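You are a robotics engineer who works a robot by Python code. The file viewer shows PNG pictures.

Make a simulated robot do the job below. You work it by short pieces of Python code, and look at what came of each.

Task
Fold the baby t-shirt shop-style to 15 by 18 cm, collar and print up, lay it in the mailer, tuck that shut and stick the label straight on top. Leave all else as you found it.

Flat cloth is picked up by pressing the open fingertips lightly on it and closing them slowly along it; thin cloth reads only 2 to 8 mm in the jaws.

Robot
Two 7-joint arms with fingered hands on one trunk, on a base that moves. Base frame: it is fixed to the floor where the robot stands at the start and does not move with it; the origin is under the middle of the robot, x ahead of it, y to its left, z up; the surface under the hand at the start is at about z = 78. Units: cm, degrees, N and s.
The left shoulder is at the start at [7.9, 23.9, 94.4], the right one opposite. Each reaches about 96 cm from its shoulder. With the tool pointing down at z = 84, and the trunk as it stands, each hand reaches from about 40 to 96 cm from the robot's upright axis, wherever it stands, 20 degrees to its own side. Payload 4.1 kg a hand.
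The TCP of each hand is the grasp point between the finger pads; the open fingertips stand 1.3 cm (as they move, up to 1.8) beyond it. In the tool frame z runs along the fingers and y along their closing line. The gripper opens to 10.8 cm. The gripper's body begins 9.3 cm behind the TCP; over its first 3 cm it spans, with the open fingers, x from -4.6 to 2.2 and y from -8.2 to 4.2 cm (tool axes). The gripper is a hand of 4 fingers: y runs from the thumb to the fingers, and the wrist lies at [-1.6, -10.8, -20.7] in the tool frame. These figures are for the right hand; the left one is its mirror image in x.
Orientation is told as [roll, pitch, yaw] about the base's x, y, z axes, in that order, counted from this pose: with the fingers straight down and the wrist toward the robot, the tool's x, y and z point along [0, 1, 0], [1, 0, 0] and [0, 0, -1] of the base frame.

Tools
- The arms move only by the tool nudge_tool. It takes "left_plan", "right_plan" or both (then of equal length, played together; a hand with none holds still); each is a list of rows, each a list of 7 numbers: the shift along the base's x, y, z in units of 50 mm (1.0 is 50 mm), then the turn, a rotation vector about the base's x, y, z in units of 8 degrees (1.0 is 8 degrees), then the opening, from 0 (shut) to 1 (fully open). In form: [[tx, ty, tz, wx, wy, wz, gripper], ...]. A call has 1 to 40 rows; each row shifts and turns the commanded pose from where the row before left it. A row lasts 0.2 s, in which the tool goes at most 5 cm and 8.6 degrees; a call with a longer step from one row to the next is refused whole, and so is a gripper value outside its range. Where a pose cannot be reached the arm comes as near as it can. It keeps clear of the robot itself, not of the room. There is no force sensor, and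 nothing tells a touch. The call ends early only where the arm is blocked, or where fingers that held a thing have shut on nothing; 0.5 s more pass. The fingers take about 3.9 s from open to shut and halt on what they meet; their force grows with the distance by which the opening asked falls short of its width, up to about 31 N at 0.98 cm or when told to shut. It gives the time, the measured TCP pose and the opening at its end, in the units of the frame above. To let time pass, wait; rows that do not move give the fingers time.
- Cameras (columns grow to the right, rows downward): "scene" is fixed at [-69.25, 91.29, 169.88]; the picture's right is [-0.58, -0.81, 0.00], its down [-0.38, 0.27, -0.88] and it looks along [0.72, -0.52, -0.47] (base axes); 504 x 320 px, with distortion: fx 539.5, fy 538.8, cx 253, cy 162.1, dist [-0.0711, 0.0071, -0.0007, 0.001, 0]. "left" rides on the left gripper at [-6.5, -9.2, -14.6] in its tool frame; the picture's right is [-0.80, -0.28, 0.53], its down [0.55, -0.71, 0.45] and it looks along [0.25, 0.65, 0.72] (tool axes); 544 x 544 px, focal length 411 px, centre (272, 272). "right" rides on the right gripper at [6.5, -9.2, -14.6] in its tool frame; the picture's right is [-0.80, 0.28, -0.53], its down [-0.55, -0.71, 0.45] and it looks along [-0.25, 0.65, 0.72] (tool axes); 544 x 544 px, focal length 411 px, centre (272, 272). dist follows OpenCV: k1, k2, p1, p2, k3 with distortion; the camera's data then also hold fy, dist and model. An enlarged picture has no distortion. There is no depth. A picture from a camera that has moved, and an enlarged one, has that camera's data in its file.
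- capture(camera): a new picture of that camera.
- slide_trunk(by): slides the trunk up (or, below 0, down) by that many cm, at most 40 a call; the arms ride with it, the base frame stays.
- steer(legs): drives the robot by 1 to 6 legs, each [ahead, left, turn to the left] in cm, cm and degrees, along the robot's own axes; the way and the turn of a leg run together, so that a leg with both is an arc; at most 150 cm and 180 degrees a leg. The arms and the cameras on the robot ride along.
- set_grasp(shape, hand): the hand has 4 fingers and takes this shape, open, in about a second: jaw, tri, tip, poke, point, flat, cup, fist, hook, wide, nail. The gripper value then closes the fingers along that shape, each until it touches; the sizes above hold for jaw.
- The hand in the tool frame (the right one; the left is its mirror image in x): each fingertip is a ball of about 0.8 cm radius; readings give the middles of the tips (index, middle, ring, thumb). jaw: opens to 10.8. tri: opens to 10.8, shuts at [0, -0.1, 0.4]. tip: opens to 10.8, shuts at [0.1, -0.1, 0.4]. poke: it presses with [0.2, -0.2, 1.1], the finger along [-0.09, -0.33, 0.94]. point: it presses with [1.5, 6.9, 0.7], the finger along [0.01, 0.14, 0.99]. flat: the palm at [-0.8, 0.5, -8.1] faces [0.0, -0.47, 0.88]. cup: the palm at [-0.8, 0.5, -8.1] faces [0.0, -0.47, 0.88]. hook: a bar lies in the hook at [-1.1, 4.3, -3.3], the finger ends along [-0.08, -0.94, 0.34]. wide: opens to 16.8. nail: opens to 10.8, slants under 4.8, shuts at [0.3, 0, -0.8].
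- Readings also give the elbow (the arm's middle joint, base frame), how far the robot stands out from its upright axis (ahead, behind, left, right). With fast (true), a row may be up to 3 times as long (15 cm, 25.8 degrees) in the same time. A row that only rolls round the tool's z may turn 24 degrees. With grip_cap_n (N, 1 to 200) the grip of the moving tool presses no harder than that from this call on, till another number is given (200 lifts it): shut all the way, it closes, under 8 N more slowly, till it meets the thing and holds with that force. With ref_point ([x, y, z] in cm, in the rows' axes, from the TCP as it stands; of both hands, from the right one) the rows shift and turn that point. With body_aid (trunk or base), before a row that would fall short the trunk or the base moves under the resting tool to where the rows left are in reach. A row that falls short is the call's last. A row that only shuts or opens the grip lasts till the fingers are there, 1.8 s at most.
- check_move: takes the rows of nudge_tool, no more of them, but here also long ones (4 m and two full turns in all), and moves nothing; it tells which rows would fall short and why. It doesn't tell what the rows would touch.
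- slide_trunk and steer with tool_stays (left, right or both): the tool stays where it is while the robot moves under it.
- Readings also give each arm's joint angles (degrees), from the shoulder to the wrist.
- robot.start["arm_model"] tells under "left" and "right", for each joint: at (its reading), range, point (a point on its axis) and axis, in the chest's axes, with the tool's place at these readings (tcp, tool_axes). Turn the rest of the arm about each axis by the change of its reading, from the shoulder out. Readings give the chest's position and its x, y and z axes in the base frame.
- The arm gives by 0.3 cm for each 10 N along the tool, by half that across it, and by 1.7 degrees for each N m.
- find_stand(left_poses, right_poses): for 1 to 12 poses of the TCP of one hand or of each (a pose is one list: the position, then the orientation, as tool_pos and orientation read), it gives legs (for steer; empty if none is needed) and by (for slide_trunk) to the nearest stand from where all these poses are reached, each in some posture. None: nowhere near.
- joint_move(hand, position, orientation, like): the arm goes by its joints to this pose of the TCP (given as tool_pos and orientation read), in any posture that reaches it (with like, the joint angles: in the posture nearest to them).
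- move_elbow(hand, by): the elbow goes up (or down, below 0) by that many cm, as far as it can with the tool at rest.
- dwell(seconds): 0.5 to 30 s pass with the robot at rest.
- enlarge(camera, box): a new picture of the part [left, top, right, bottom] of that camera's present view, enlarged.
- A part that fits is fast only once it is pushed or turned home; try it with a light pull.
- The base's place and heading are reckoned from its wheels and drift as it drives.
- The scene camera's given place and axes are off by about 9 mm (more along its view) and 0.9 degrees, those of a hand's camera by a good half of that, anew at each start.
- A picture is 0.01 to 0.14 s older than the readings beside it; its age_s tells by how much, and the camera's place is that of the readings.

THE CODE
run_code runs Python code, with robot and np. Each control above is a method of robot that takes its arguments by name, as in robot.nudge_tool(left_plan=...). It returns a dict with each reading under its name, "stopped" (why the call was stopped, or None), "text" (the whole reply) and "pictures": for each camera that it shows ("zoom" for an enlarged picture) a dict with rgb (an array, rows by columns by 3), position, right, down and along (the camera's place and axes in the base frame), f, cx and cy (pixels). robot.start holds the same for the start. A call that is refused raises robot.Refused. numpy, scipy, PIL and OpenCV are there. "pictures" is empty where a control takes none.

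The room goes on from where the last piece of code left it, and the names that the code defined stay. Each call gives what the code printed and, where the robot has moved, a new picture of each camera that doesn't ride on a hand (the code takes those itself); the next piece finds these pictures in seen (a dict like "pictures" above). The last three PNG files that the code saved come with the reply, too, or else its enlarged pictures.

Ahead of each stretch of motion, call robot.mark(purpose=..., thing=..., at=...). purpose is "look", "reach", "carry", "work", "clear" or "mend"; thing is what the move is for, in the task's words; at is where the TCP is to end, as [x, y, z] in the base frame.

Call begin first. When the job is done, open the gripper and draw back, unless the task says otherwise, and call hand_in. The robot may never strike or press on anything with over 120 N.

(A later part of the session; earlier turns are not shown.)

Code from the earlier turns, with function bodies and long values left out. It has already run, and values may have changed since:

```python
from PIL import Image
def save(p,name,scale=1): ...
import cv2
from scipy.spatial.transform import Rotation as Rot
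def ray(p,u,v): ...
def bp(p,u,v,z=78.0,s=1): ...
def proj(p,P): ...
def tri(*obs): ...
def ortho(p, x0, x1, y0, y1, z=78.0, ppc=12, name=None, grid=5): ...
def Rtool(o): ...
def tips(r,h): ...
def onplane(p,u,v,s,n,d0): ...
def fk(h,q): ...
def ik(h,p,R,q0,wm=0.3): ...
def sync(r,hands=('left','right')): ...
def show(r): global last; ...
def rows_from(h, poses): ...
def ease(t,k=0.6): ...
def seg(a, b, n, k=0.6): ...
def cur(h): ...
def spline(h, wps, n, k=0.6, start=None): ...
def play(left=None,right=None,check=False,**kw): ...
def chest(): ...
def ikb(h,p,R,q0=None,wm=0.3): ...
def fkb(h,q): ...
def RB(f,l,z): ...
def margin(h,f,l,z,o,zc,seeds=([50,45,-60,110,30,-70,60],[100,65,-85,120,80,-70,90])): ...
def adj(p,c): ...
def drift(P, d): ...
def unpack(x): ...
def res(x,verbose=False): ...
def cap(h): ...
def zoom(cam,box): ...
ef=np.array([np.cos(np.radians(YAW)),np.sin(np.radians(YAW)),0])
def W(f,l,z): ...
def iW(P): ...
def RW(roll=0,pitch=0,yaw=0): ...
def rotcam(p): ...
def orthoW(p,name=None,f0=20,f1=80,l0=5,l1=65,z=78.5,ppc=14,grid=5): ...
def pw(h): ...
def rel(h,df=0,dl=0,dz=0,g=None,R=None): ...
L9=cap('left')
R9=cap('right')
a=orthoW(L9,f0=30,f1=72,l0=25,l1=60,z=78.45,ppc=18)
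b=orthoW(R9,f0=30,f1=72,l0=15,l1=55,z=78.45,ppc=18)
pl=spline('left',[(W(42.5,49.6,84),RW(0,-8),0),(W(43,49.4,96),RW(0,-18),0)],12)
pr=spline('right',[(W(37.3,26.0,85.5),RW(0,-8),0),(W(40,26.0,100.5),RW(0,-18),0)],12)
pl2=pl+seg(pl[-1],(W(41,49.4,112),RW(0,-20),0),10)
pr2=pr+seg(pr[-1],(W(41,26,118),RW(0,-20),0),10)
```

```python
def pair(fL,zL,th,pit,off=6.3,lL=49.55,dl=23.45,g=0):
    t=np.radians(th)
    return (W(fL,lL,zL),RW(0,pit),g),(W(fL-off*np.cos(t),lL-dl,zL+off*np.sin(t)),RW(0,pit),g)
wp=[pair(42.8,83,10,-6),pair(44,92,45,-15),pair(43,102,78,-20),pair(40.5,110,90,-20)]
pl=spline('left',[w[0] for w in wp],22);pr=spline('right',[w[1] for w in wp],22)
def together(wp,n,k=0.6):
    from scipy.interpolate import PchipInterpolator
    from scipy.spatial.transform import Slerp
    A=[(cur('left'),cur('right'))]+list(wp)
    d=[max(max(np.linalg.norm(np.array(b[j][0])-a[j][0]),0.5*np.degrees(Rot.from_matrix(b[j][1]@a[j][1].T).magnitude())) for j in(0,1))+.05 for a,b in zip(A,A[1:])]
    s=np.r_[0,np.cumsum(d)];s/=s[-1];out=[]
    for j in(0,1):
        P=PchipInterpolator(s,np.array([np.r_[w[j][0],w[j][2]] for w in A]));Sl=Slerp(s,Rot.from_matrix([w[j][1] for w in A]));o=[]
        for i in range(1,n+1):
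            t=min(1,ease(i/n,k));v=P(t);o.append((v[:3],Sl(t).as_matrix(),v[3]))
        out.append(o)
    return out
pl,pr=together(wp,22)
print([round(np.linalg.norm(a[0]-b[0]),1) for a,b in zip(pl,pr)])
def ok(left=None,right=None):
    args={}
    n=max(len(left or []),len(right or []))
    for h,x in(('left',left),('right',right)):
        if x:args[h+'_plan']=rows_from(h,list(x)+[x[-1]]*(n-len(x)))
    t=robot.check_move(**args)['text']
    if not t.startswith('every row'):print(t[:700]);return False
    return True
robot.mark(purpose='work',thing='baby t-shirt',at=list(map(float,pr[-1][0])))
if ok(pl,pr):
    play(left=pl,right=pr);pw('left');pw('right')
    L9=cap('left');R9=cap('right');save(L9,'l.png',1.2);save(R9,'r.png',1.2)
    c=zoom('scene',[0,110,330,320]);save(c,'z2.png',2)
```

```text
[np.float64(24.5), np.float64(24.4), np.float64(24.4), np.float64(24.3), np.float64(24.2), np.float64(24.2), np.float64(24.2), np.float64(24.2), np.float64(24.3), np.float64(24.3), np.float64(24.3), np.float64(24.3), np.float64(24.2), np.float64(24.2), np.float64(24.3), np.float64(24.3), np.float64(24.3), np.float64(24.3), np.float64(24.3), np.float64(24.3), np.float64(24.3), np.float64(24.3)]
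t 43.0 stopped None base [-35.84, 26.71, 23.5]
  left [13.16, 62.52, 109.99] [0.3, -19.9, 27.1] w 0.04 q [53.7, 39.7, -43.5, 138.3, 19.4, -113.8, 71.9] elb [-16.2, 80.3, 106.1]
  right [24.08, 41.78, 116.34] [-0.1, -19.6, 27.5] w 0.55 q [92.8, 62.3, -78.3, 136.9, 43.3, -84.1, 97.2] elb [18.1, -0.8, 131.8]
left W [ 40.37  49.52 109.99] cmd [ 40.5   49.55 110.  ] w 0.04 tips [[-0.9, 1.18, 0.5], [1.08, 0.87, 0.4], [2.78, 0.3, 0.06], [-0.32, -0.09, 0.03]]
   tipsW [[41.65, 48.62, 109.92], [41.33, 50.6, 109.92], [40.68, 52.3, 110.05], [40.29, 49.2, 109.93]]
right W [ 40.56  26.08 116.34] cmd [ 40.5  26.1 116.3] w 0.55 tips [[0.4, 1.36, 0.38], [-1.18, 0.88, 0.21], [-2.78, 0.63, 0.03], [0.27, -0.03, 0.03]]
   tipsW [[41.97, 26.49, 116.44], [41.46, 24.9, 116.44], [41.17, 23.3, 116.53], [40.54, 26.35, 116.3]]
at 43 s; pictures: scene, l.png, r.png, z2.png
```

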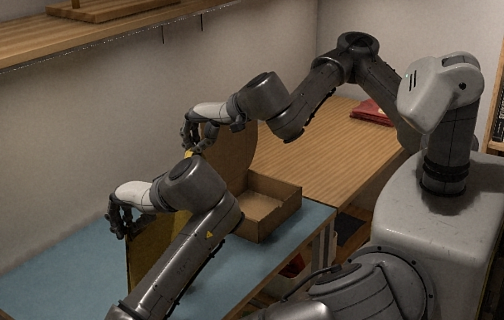

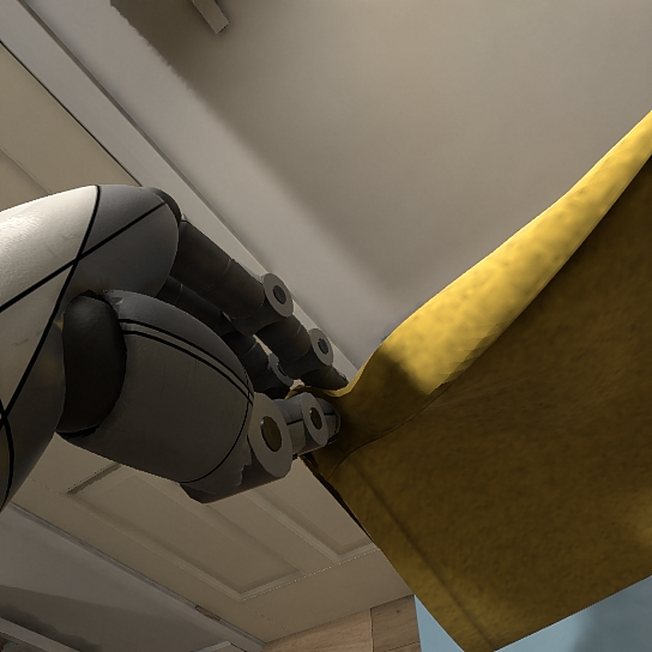

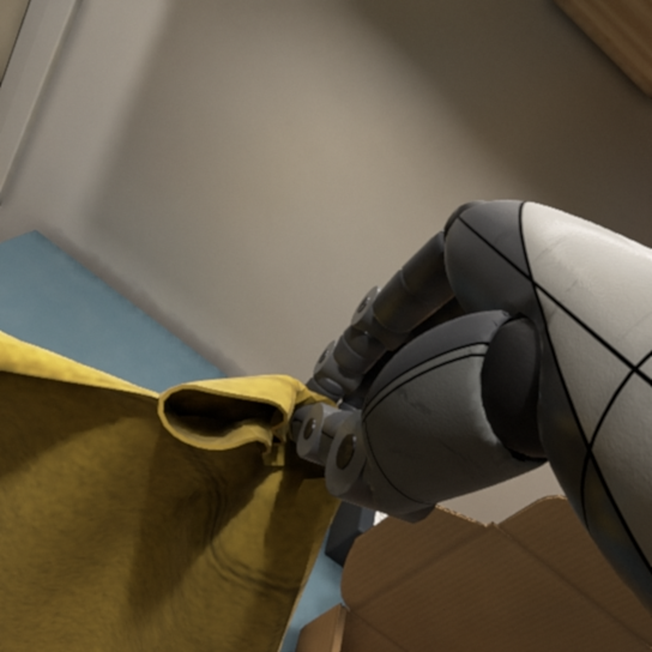

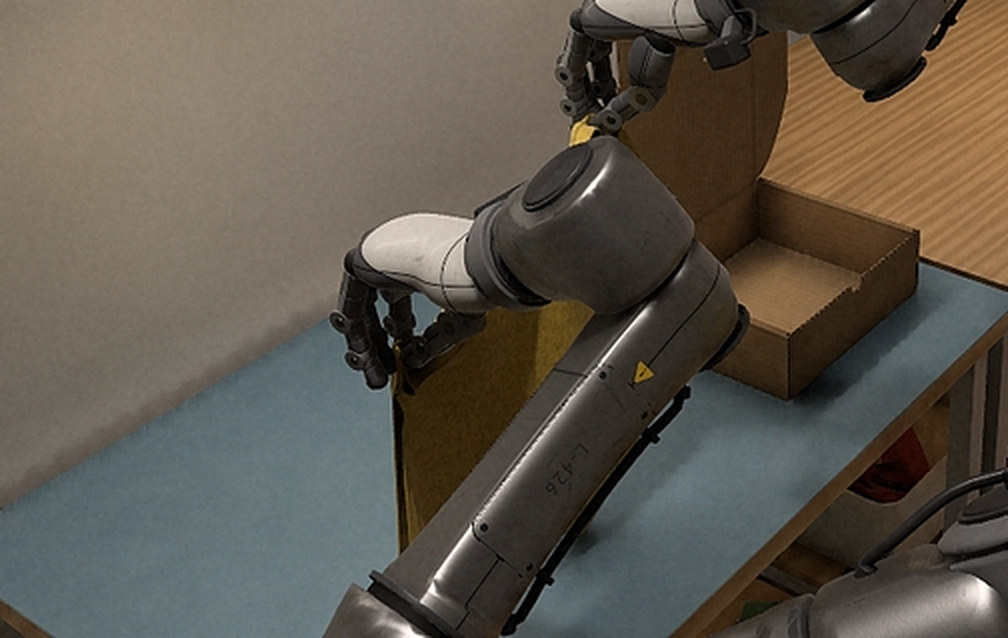

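```python
b=zoom('left',[220,290,470,544]);im=np.clip((b['rgb']/255.)**0.6*255,0,255);Image.fromarray(im.astype(np.uint8)).resize((900,900)).save('l2.png')
c=zoom('scene',[100,200,240,320]);im=np.clip((c['rgb']/255.)**0.7*255,0,255).astype(np.uint8)
for P in (W(41,26,78.3),W(41,26,81),W(41,52,89),W(41,52,85)):
    u=proj(c,P)[0];cv2.circle(im,(int(u[0]),int(u[1])),2,(255,0,0),-1)
Image.fromarray(im).resize((1260,798),Image.LANCZOS).save('z2.png')
```

```text
at 43 s; pictures: l2.png, z2.png
```

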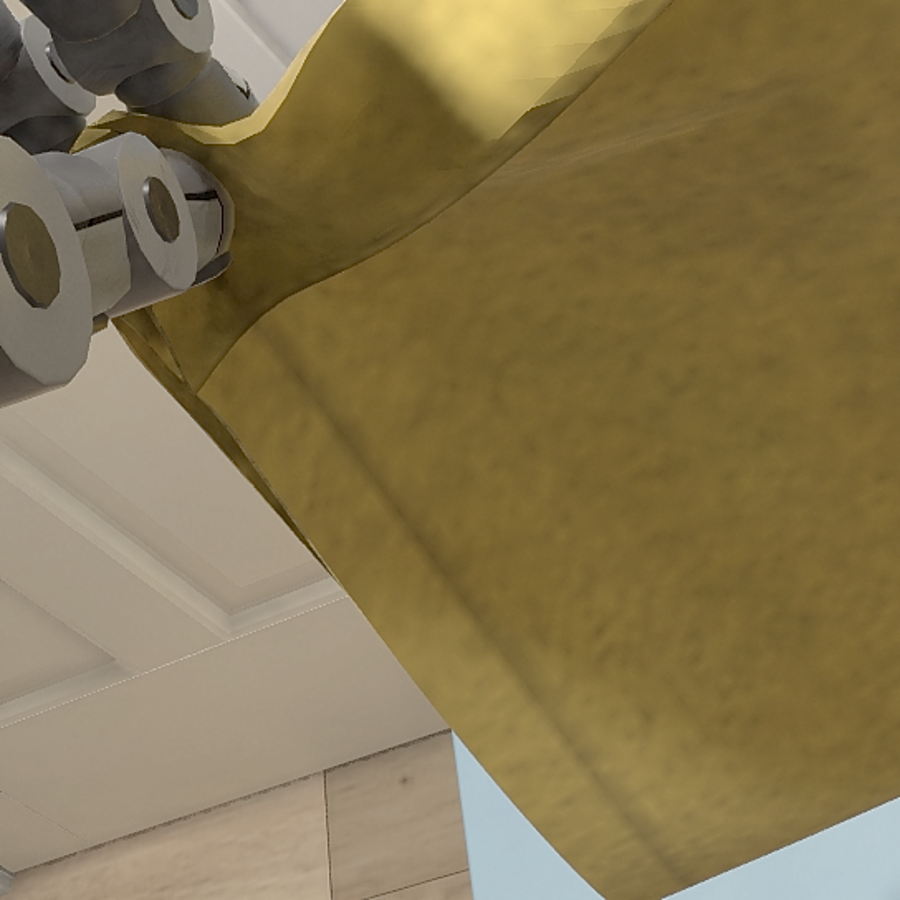

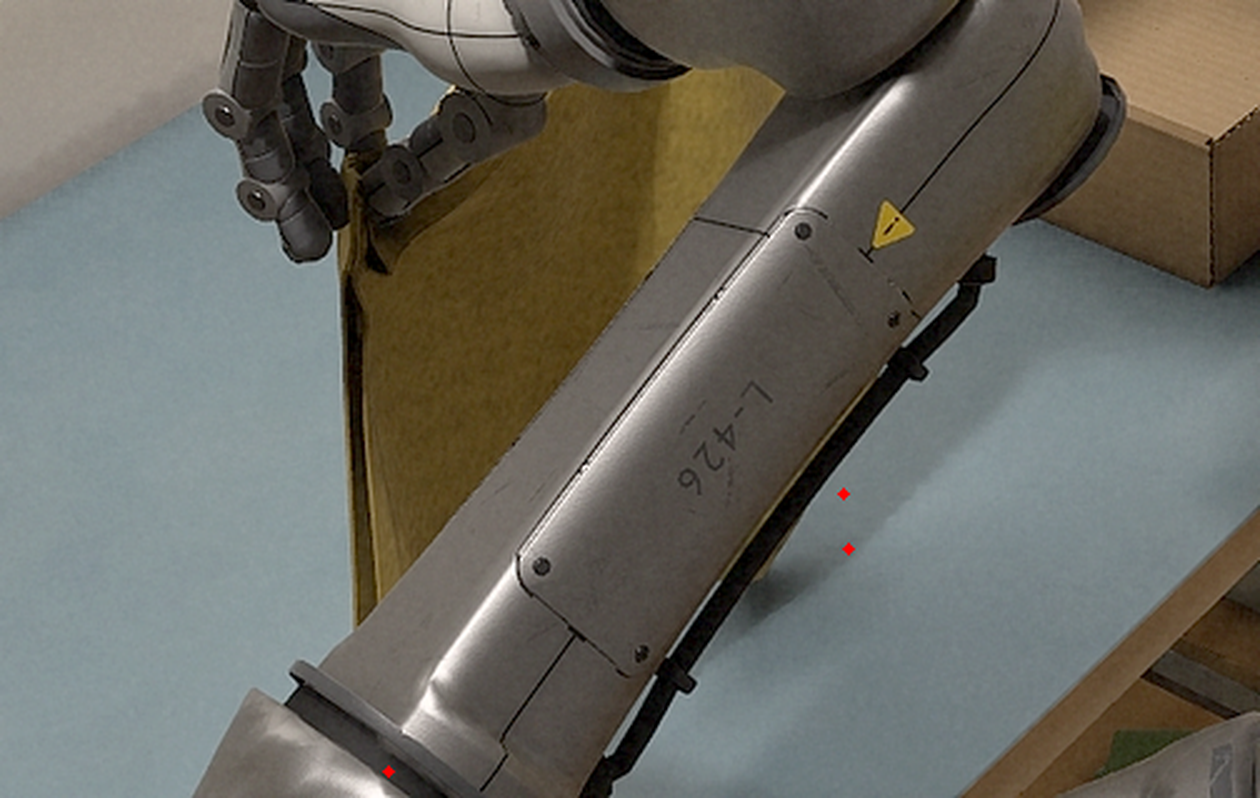

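```python
def onf(p,u,v,s,f0):
    o,d=ray(p,(u+.5)/s-.5,(v+.5)/s-.5);return iW(o+d*(f0-ef@o)/(ef@d))
for f0 in (40.5,41,41.5,42):
    print(f0,'tip',onf(c,762,579,2.5,f0),'hem corner',onf(b,630,922,900/544,f0),'low edge',onf(b,899,797,900/544,f0),'hem scene',onf(c,355,625,2.5,f0),'tail',onf(b,198,392,900/544,f0))
print('shadow',iW(bp(c,765,600,78.2,2.5)))
print(onf(R9,283,650,1.2,41),onf(R9,335,510,1.2,41))
```

```text
40.5 tip [40.5  32.38 81.95] hem corner [40.5  53.72 88.7 ] low edge [40.5  47.73 88.85] hem scene [40.5  53.01 96.15] tail [ 40.5   51.02 106.95]
41 tip [41.   31.72 81.24] hem corner [41.   54.11 87.57] low edge [41.   47.91 87.73] hem scene [41.   52.52 95.55] tail [ 41.    51.32 106.47]
41.5 tip [41.5  31.07 80.53] hem corner [41.5  54.5  86.45] low edge [41.5  48.09 86.6 ] hem scene [41.5  52.03 94.95] tail [ 41.5   51.61 105.99]
42 tip [42.   30.41 79.82] hem corner [42.   54.89 85.32] low edge [42.   48.26 85.48] hem scene [42.   51.53 94.35] tail [ 42.    51.91 105.51]
shadow [42.36 29.86 78.2 ]
[ 41.    17.54 101.62] [ 41.    22.69 112.97]
at 43 s; pictures: none, as the robot has not moved
```

```python
wp=[pair(43.3,107.6,90,-17,off=6.6,dl=23.35),pair(49,102.5,90,-10,off=7,dl=23.25),pair(56,96,90,0,off=7,dl=23.25)]
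pl,pr=together(wp,16,k=0.5)
robot.mark(purpose='work',thing='baby t-shirt',at=list(map(float,pr[-1][0])))
def look(box=(0,160,260,320),sc=1.3):
    global Lc,Rc,Sc
    Lc=cap('left');Rc=cap('right');save(Lc,'l.png',sc);save(Rc,'r.png',sc)
    Sc=zoom('scene',list(box));save(Sc,'z2.png',2)
if ok(pl,pr):
    play(left=pl,right=pr);pw('left');pw('right');look()
```

```text
t 47.1 stopped None base [-35.84, 26.71, 23.5]
  left [26.9, 69.59, 96.05] [0.0, 0.0, 27.2] w 0.04 q [54.8, 34.0, -44.4, 97.3, 31.8, -89.2, 58.8] elb [-13.7, 77.5, 105.01]
  right [37.72, 49.12, 102.99] [0.0, 0.0, 27.6] w 0.55 q [87.6, 45.5, -83.3, 96.0, 58.8, -65.9, 74.3] elb [20.4, 9.1, 125.8]
left W [55.82 49.5  96.05] cmd [56.   49.55 96.  ] w 0.04 tips [[-0.9, 1.18, 0.5], [1.08, 0.87, 0.4], [2.78, 0.3, 0.06], [-0.32, -0.09, 0.03]]
   tipsW [[57.0, 48.6, 95.55], [56.69, 50.58, 95.65], [56.13, 52.28, 95.99], [55.73, 49.18, 96.02]]
right W [ 56.05  26.35 102.99] cmd [ 56.   26.3 103. ] w 0.55 tips [[0.4, 1.36, 0.38], [-1.18, 0.88, 0.21], [-2.78, 0.63, 0.03], [0.27, -0.03, 0.03]]
   tipsW [[57.41, 26.76, 102.61], [56.93, 25.17, 102.78], [56.69, 23.57, 102.96], [56.02, 26.62, 102.96]]
at 48 s; pictures: scene, l.png, r.png, z2.png
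```

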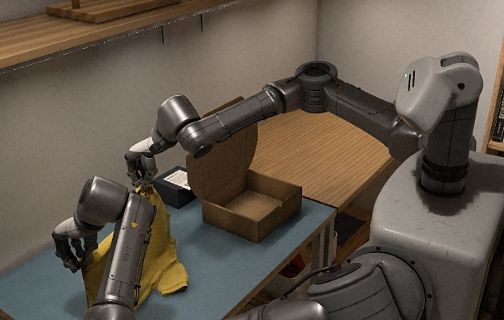

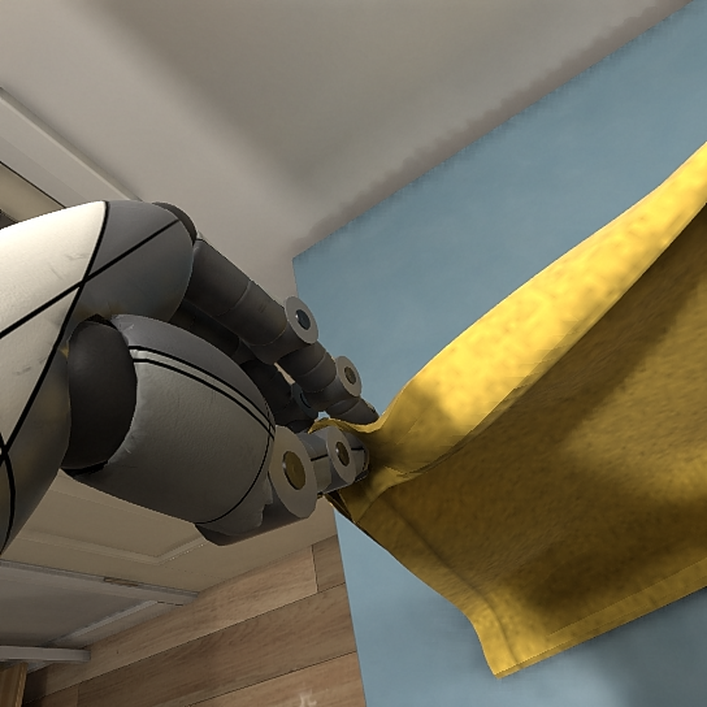

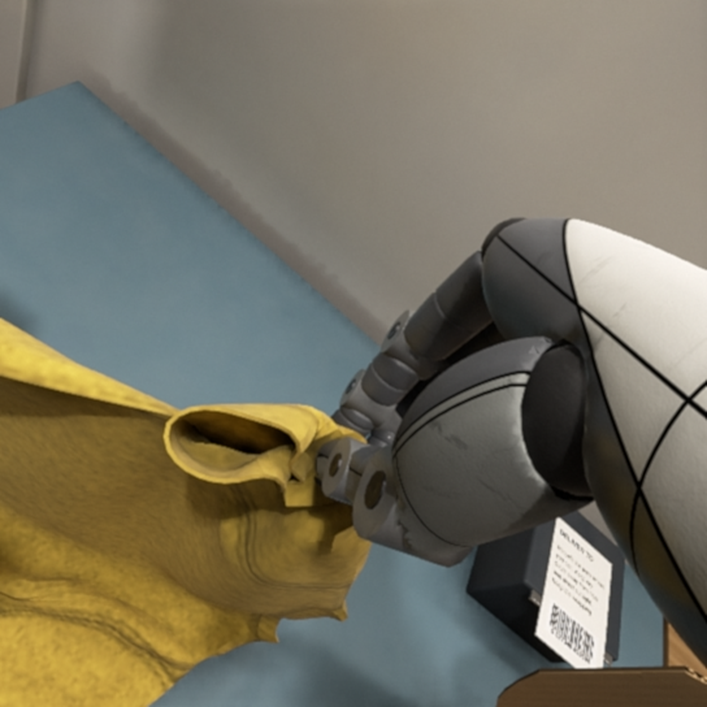

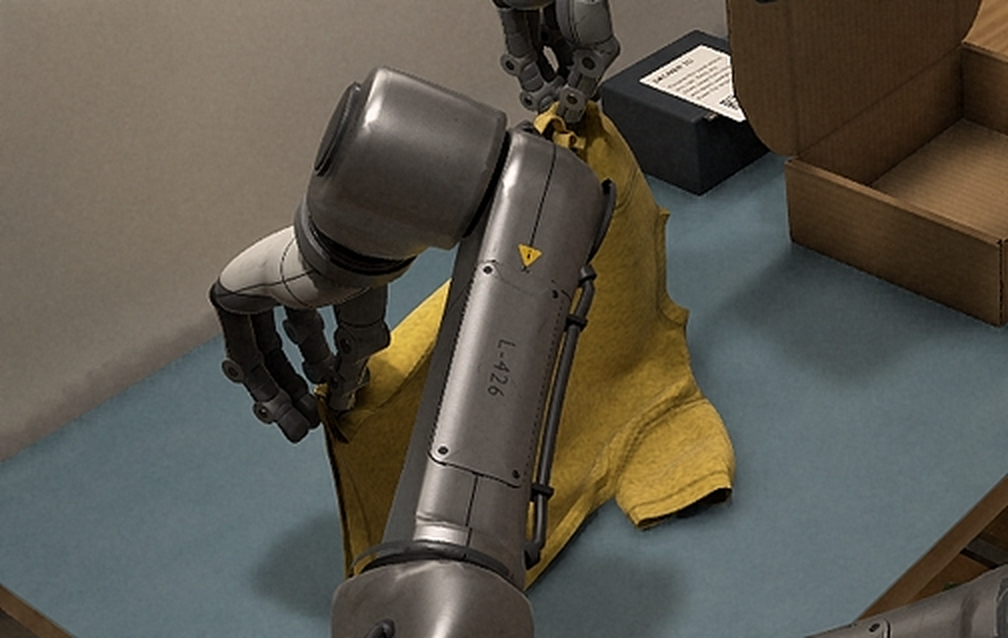

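```python
def o3(f0=32,f1=82,l0=10,l1=60,z=78.45,ppc=12,cams=None):
    Image.fromarray(np.hstack([orthoW(p,f0=f0,f1=f1,l0=l0,l1=l1,z=z,ppc=ppc) for p in (cams or (Lc,Rc,Sc))])).save('o.png')
o3()
c=zoom('scene',[125,225,205,305]);save(c,'z2.png',2.2)
```

```text
at 48 s; pictures: o.png, z2.png
```

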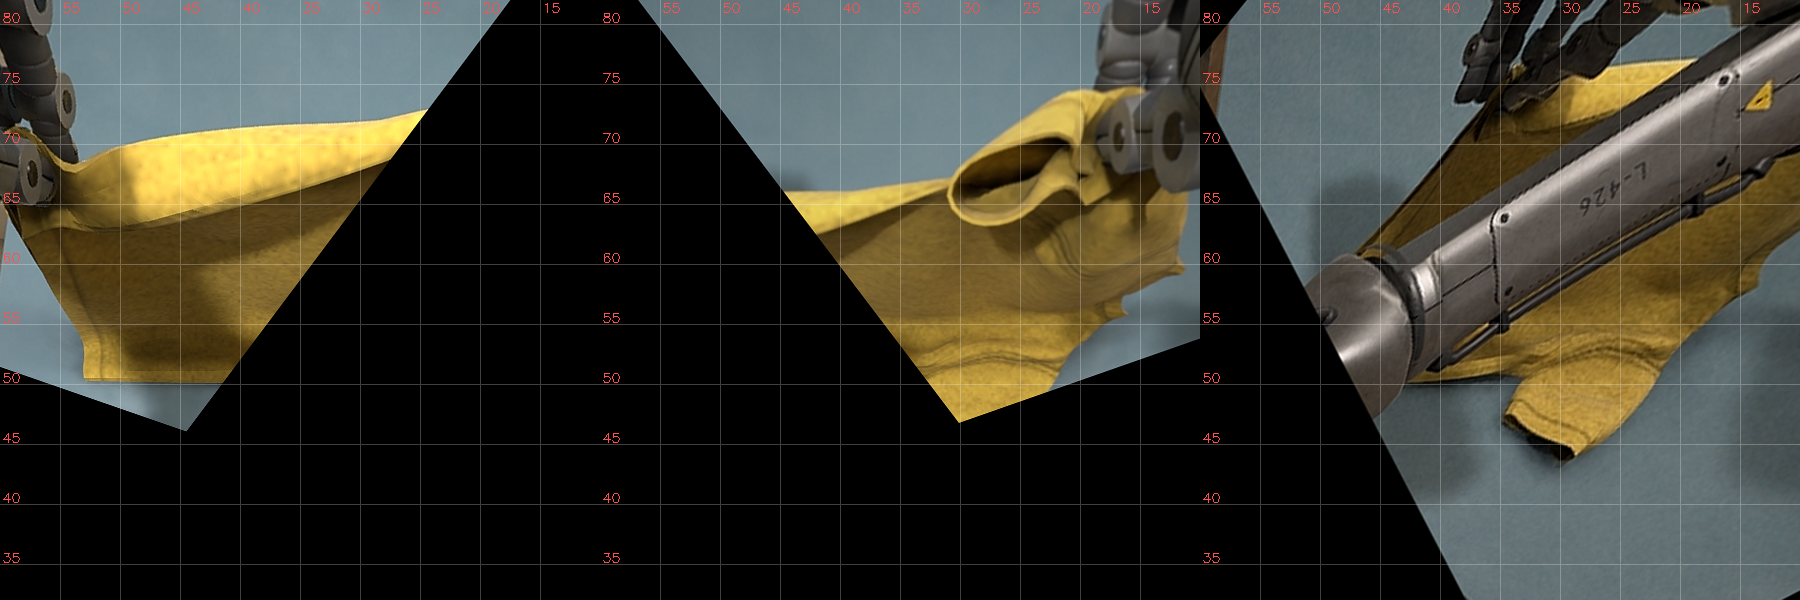

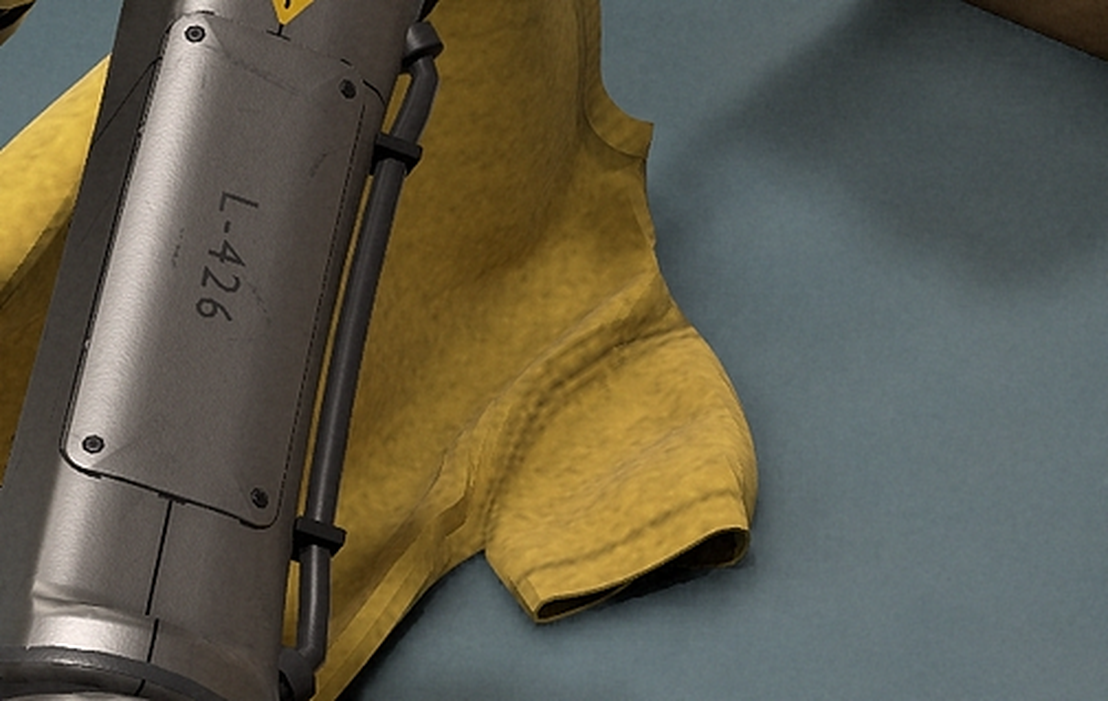

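```python
wp=[pair(64.5,89,90,-5,off=7,dl=23.25),pair(72,82,90,-18,off=6.6,dl=23.3)]
pl,pr=together(wp,15,k=0.5)
robot.mark(purpose='work',thing='baby t-shirt',at=list(map(float,pr[-1][0])))
if ok(pl,pr):
    play(left=pl,right=pr);pw('left');pw('right');look();o3()
```

```text
t 51.8 stopped None base [-35.84, 26.71, 23.5]
  left [41.22, 76.95, 82.07] [0.3, -17.7, 27.0] w 0.04 q [56.5, 18.8, -53.1, 46.8, 9.0, -41.1, 62.6] elb [-8.5, 68.9, 102.0]
  right [51.96, 56.4, 88.56] [0.1, -17.9, 27.4] w 0.55 q [74.2, 22.7, -87.5, 49.3, 31.2, -35.2, 77.3] elb [17.5, 20.2, 112.1]
left W [71.92 49.47 82.07] cmd [72.   49.55 82.  ] w 0.04 tips [[-0.9, 1.18, 0.5], [1.08, 0.87, 0.4], [2.78, 0.3, 0.06], [-0.32, -0.09, 0.03]]
   tipsW [[73.19, 48.57, 81.95], [72.88, 50.55, 81.96], [72.24, 52.25, 82.12], [71.84, 49.15, 82.01]]
right W [72.04 26.29 88.56] cmd [72.   26.25 88.6 ] w 0.55 tips [[0.4, 1.36, 0.38], [-1.18, 0.88, 0.21], [-2.78, 0.63, 0.03], [0.27, -0.03, 0.03]]
   tipsW [[73.45, 26.69, 88.62], [72.95, 25.11, 88.63], [72.66, 23.51, 88.72], [72.02, 26.56, 88.52]]
at 52 s; pictures: scene, r.png, z2.png, o.png
```

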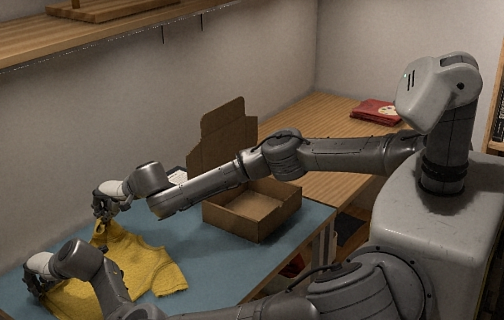

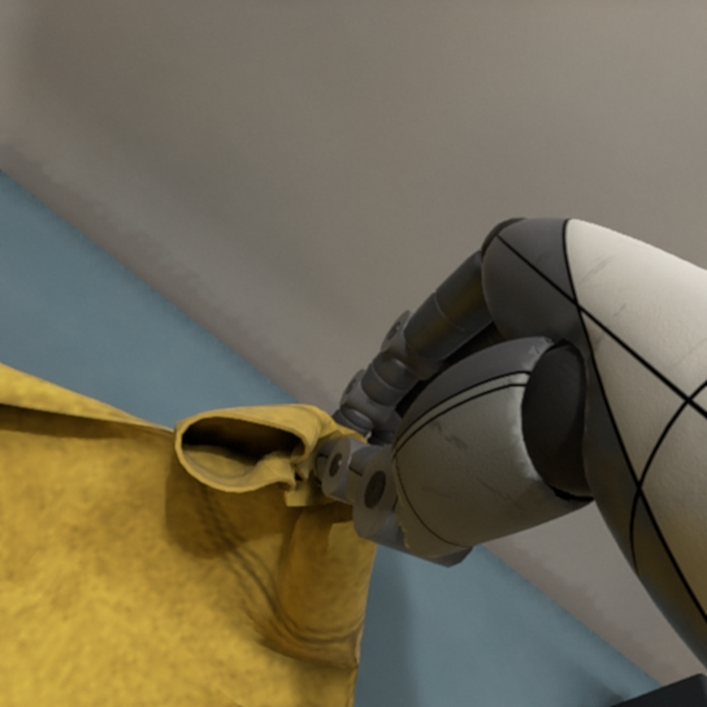

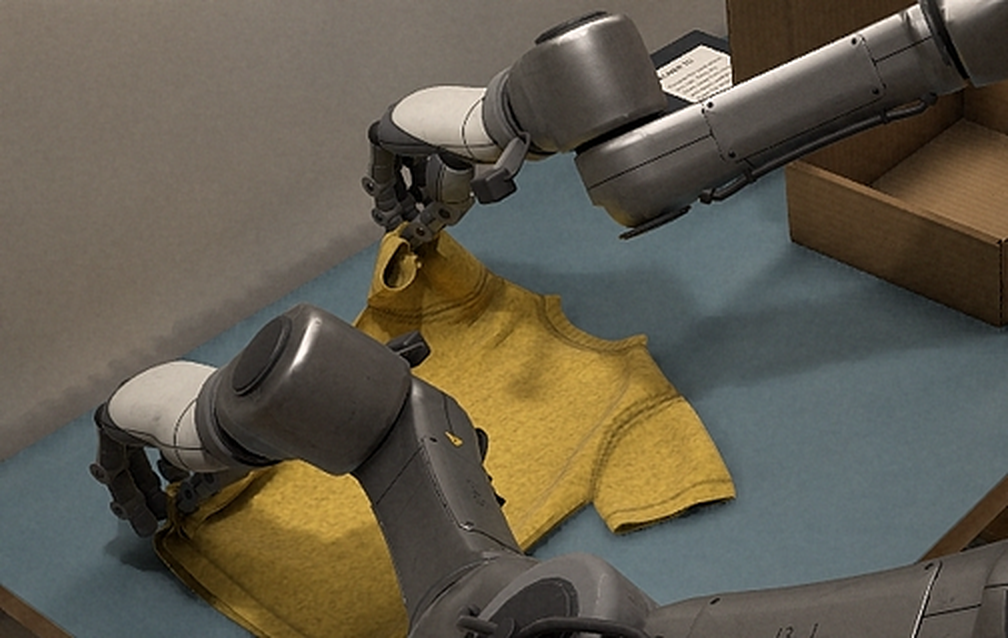

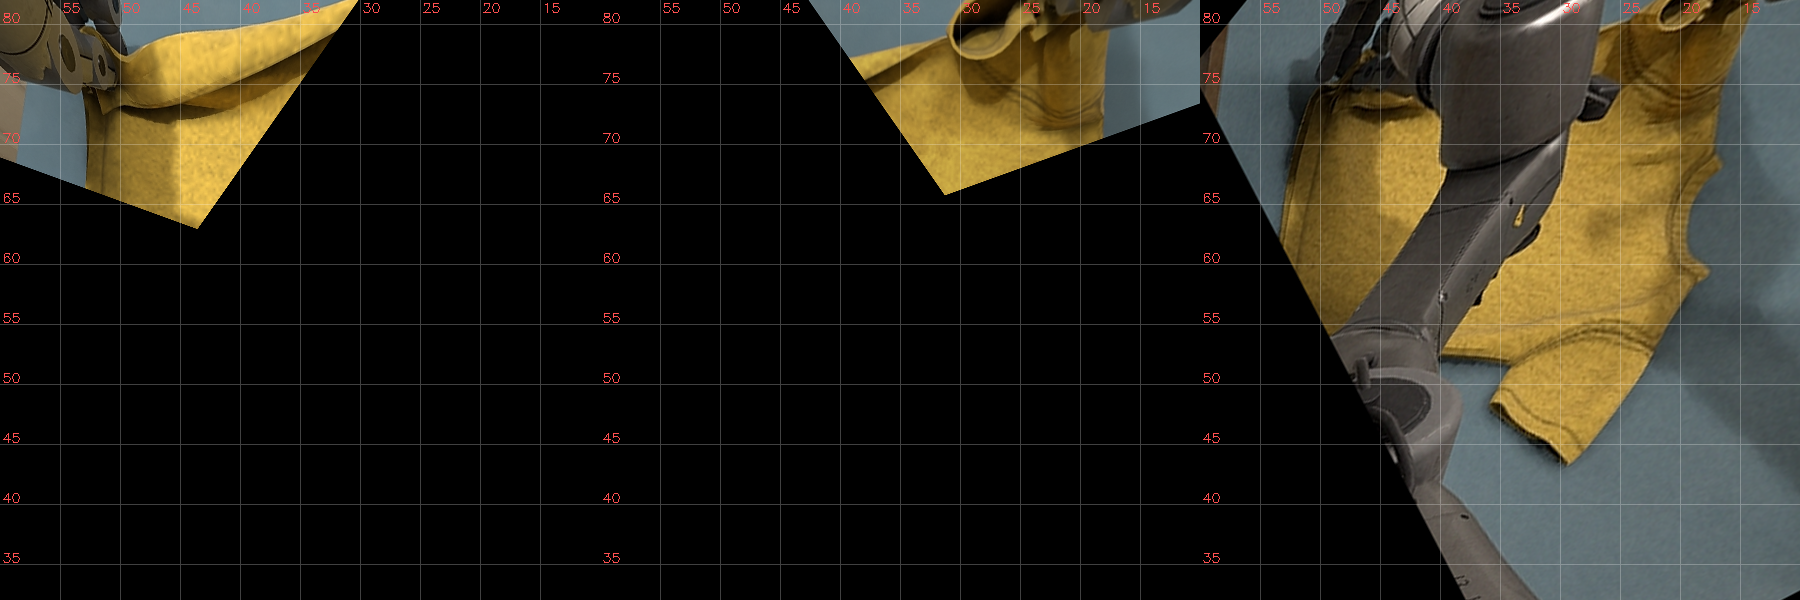

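```python
c=zoom('scene',[10,255,110,320]);save(c,'z2.png',2.2)
save(Lc,'l.png',1.6)
o3(f0=40,f1=82,l0=14,l1=58,ppc=20,cams=[Sc])
```

```text
at 52 s; pictures: z2.png, l.png, o.png
```

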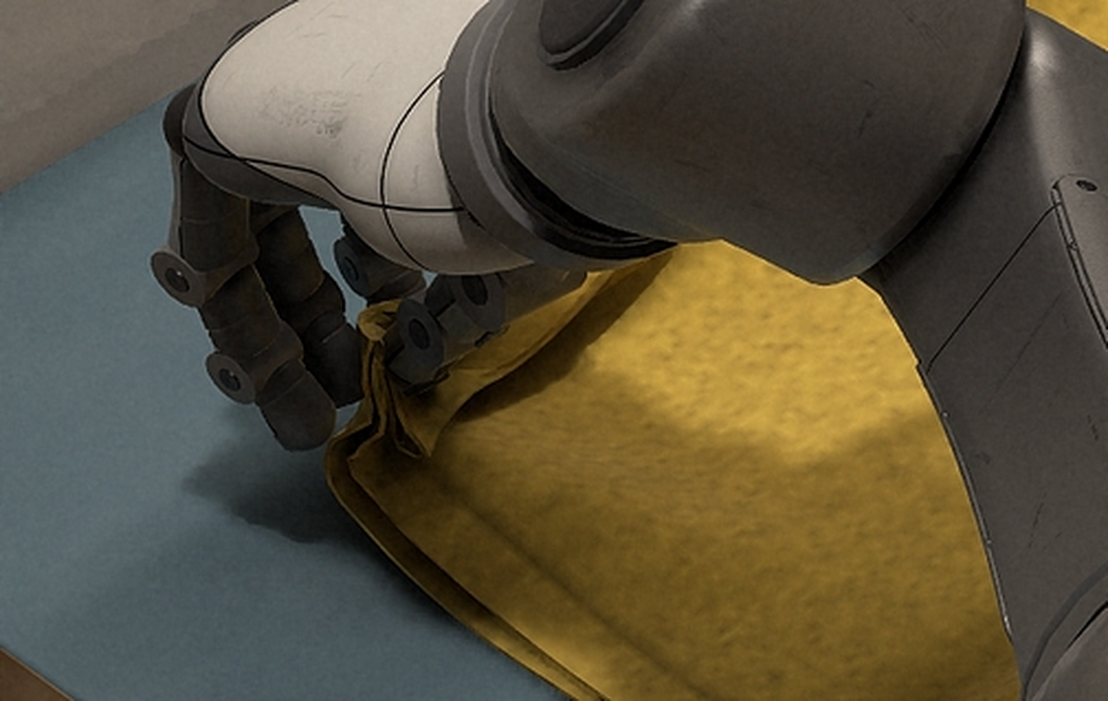

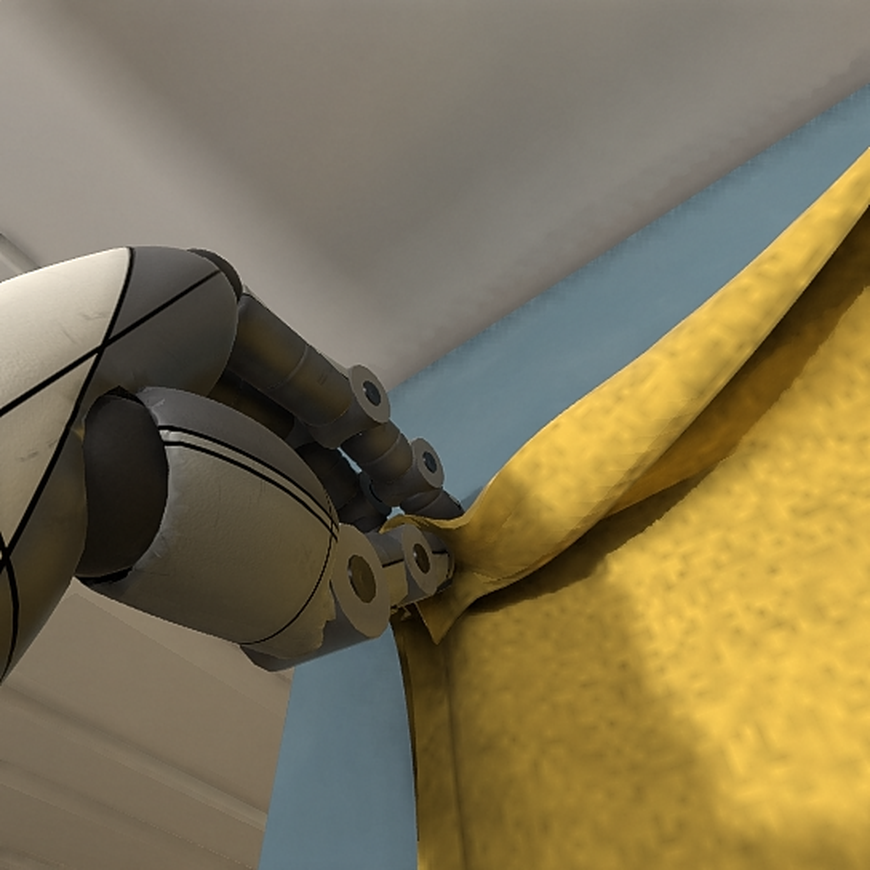

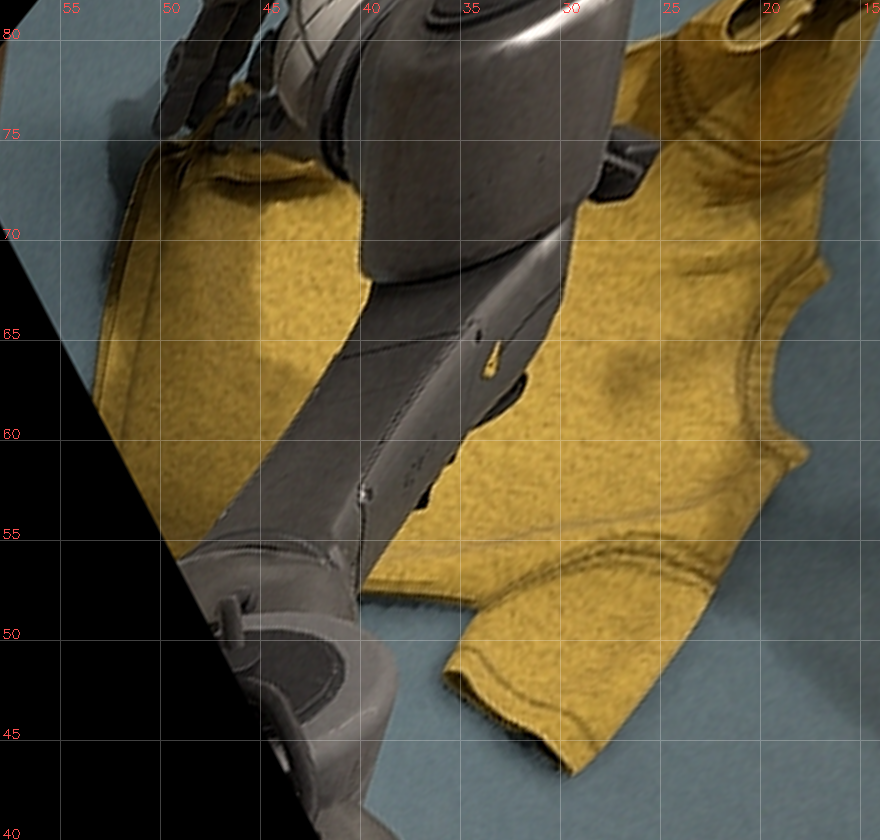

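```python
def triW(*o):
    X,e=tri(*o);return iW(X).round(2),e
print('tail',triW((Lc,440,643,1.6),(c,427,455,2.2)))
print('corner under',triW((Lc,390,615,1.6),(c,328,452,2.2)))
print('shoulder seam',triW((Rc,358,665,1.3),(Sc,515,287,2)),triW((Rc,362,630,1.3),(Sc,500,277,2)))
print('sleeve low corner',triW((Rc,176,440,1.3),(Sc,385,288,2)))
c2=zoom('scene',[80,205,180,275]);save(c2,'z2.png',2.2)
```

```text
tail (array([70.69, 50.23, 80.21]), [0.02, 0.02])
corner under (array([72.32, 51.56, 80.66]), [0.02, 0.02])
shoulder seam (array([71.91, 17.78, 78.64]), [0.47, 0.47]) (array([72.47, 18.77, 80.09]), [0.56, 0.56])
sleeve low corner (array([69.83, 31.65, 88.14]), [0.05, 0.05])
at 52 s; pictures: z2.png
```

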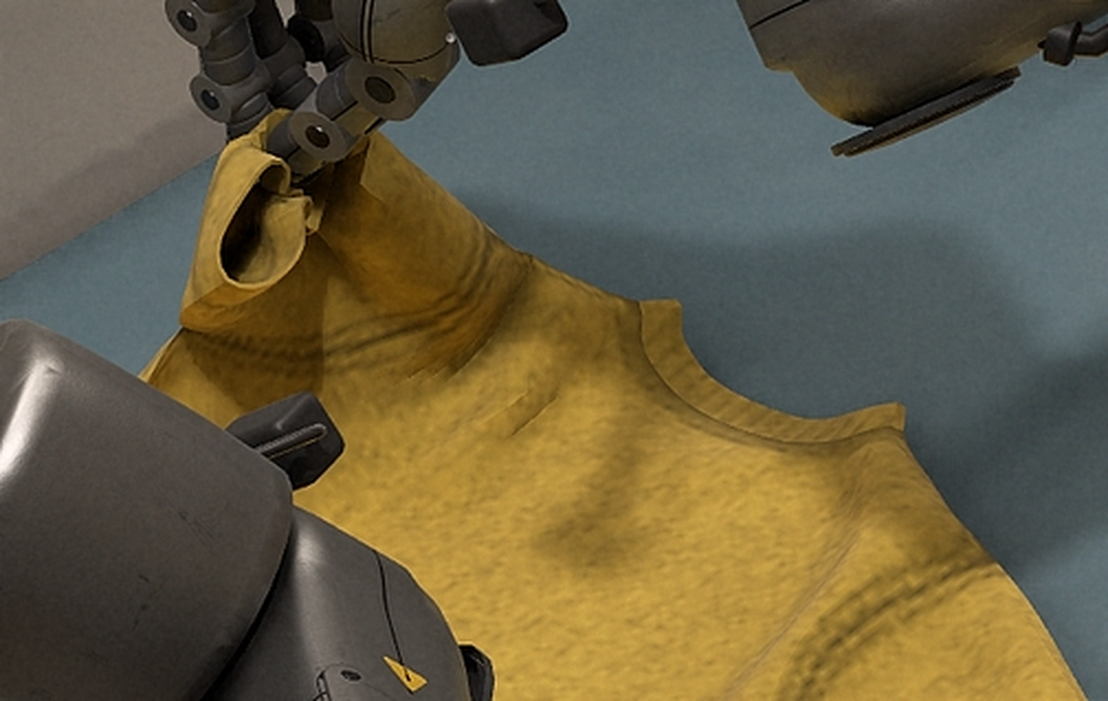

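```python
wp=[((W(71.0,49.7,82.0),RW(0,-21),0),(W(69.8,26.5,86.2),RW(0,-21),0)),
    ((W(70.2,49.9,81.6),RW(0,-24),0),(W(66.8,26.8,83.6),RW(0,-24),0)),
    ((W(70.6,50.0,80.3),RW(0,-25),0),(W(64.8,26.9,80.8),RW(0,-25),0))]
pl,pr=together(wp,11,k=0.5)
print([round(float(np.linalg.norm(a[0]-b[0])),1) for a,b in zip(pl,pr)])
robot.mark(purpose='work',thing='baby t-shirt',at=list(map(float,pr[-1][0])))
if ok(pl,pr):
    play(left=pl,right=pr);pw('left');pw('right');look(box=(10,200,210,320));o3()
```

```text
[24.1, 23.9, 23.7, 23.6, 23.5, 23.4, 23.4, 23.5, 23.6, 23.7, 23.8]
t 54.7 stopped None base [-35.84, 26.71, 23.5]
  left [39.74, 76.7, 80.4] [-0.1, -24.9, 27.3] w 0.04 q [49.9, 19.4, -51.0, 50.6, -8.4, -37.5, 73.8] elb [-11.5, 69.4, 98.6]
  right [45.23, 53.62, 80.76] [0.2, -24.6, 27.5] w 0.55 q [61.0, 27.5, -84.5, 63.8, -1.2, -41.8, 98.9] elb [16.4, 13.6, 105.0]
left W [70.49 49.93 80.4 ] cmd [70.6 50.  80.3] w 0.04 tips [[-0.9, 1.18, 0.5], [1.08, 0.87, 0.4], [2.78, 0.3, 0.06], [-0.32, -0.09, 0.03]]
   tipsW [[71.77, 49.03, 80.44], [71.45, 51.01, 80.4], [70.79, 52.71, 80.47], [70.42, 49.61, 80.34]]
right W [64.78 26.9  80.76] cmd [64.8 26.9 80.8] w 0.55 tips [[0.4, 1.36, 0.38], [-1.18, 0.88, 0.21], [-2.78, 0.63, 0.03], [0.33, 0.14, -0.08]]
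   tipsW [[66.18, 27.31, 80.98], [65.68, 25.73, 80.93], [65.38, 24.13, 80.99], [64.88, 27.23, 80.89]]
at 55 s; pictures: scene, r.png, z2.png, o.png
```

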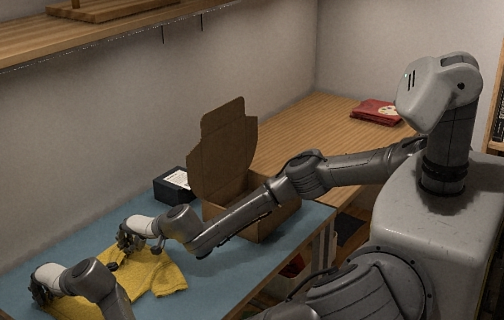

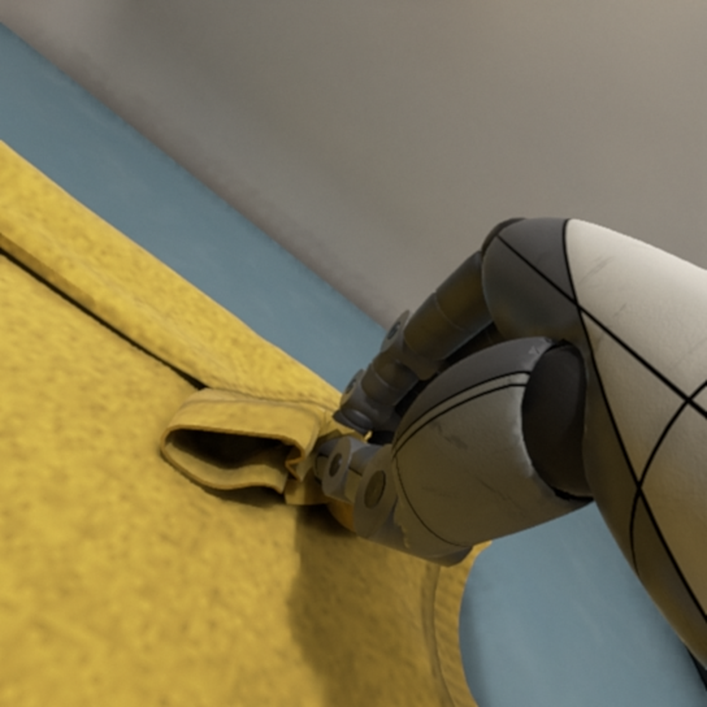

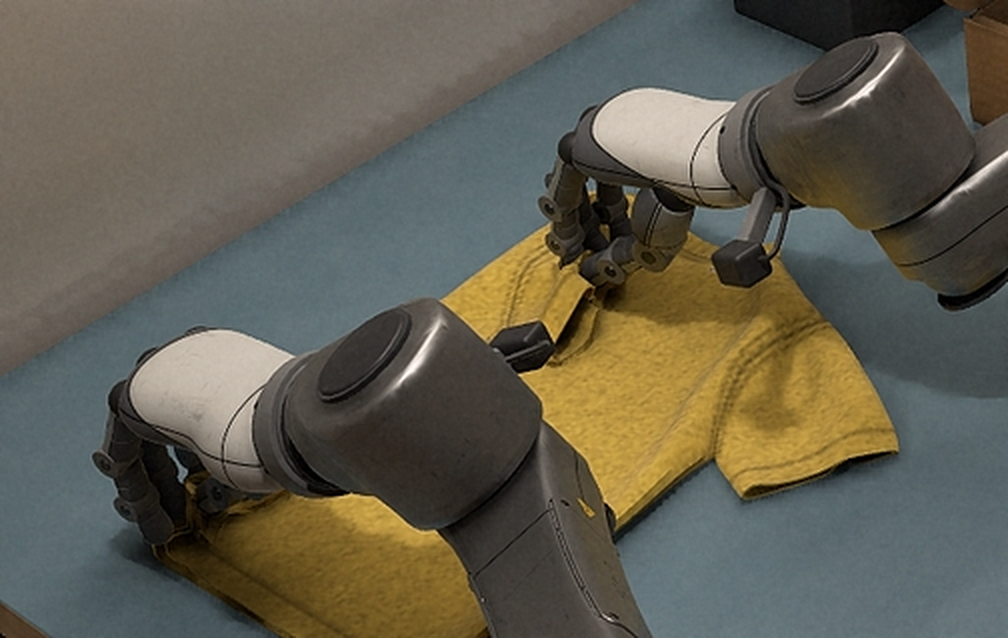

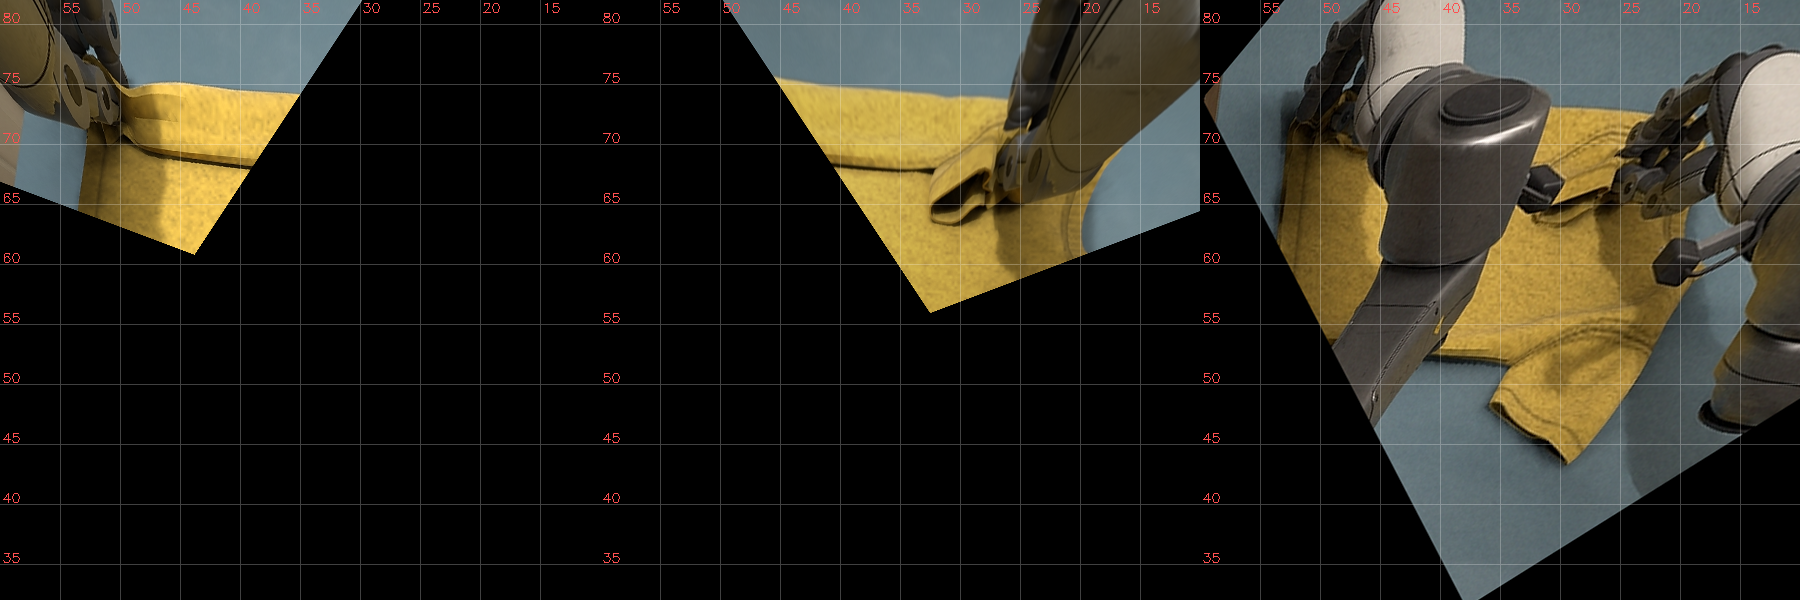

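```python
a=(W(70.5,50.0,80.55),RW(0,-20),0.30);b=(W(63.6,26.95,80.5),RW(0,-15),0.40)
pl=seg(cur('left'),a,8,0);pr=seg(cur('right'),b,8,0)
a2=(W(70.3,50.0,84.5),RW(0,-16),0.30);b2=(W(63,26.95,84.5),RW(0,-12),0.40)
pl+=seg(a,a2,4,0.3);pr+=seg(b,b2,4,0.3)
robot.mark(purpose='clear',thing='baby t-shirt',at=list(map(float,pr[-1][0])))
if ok(pl,pr):
    play(left=pl,right=pr);pw('left');pw('right');look(box=(10,200,210,320));save(Lc,'l.png',1.3);save(Rc,'r.png',1.3)
```

```text
t 57.7 stopped None base [-35.84, 26.71, 23.5]
  left [39.47, 76.52, 84.58] [0.0, -15.8, 27.2] w 3.31 q [55.5, 23.0, -52.3, 57.8, 12.8, -49.0, 60.6] elb [-10.0, 71.4, 102.4]
  right [43.55, 52.84, 84.41] [0.0, -11.6, 27.7] w 4.06 q [69.9, 31.8, -87.6, 73.5, 26.8, -47.9, 84.5] elb [18.8, 13.5, 111.2]
left W [70.17 49.89 84.58] cmd [70.3 50.  84.5] w 3.31 tips [[-0.93, 2.39, 0.42], [0.89, 2.31, 0.41], [2.83, 2.48, -0.05], [0.18, -2.49, 0.33]]
   tipsW [[72.58, 48.96, 84.83], [72.51, 50.78, 84.81], [72.55, 52.72, 85.3], [67.86, 50.08, 83.58]]
right W [62.93 26.98 84.41] cmd [63.   26.95 84.5 ] w 4.06 tips [[0.96, 2.93, 0.45], [-1.05, 2.85, 0.43], [-2.71, 2.98, -0.11], [-0.19, -3.02, 0.28]]
   tipsW [[65.89, 27.96, 84.56], [65.82, 25.95, 84.56], [65.85, 24.29, 85.12], [60.03, 26.77, 83.53]]
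at 58 s; pictures: scene, z2.png, l.png, r.png
```

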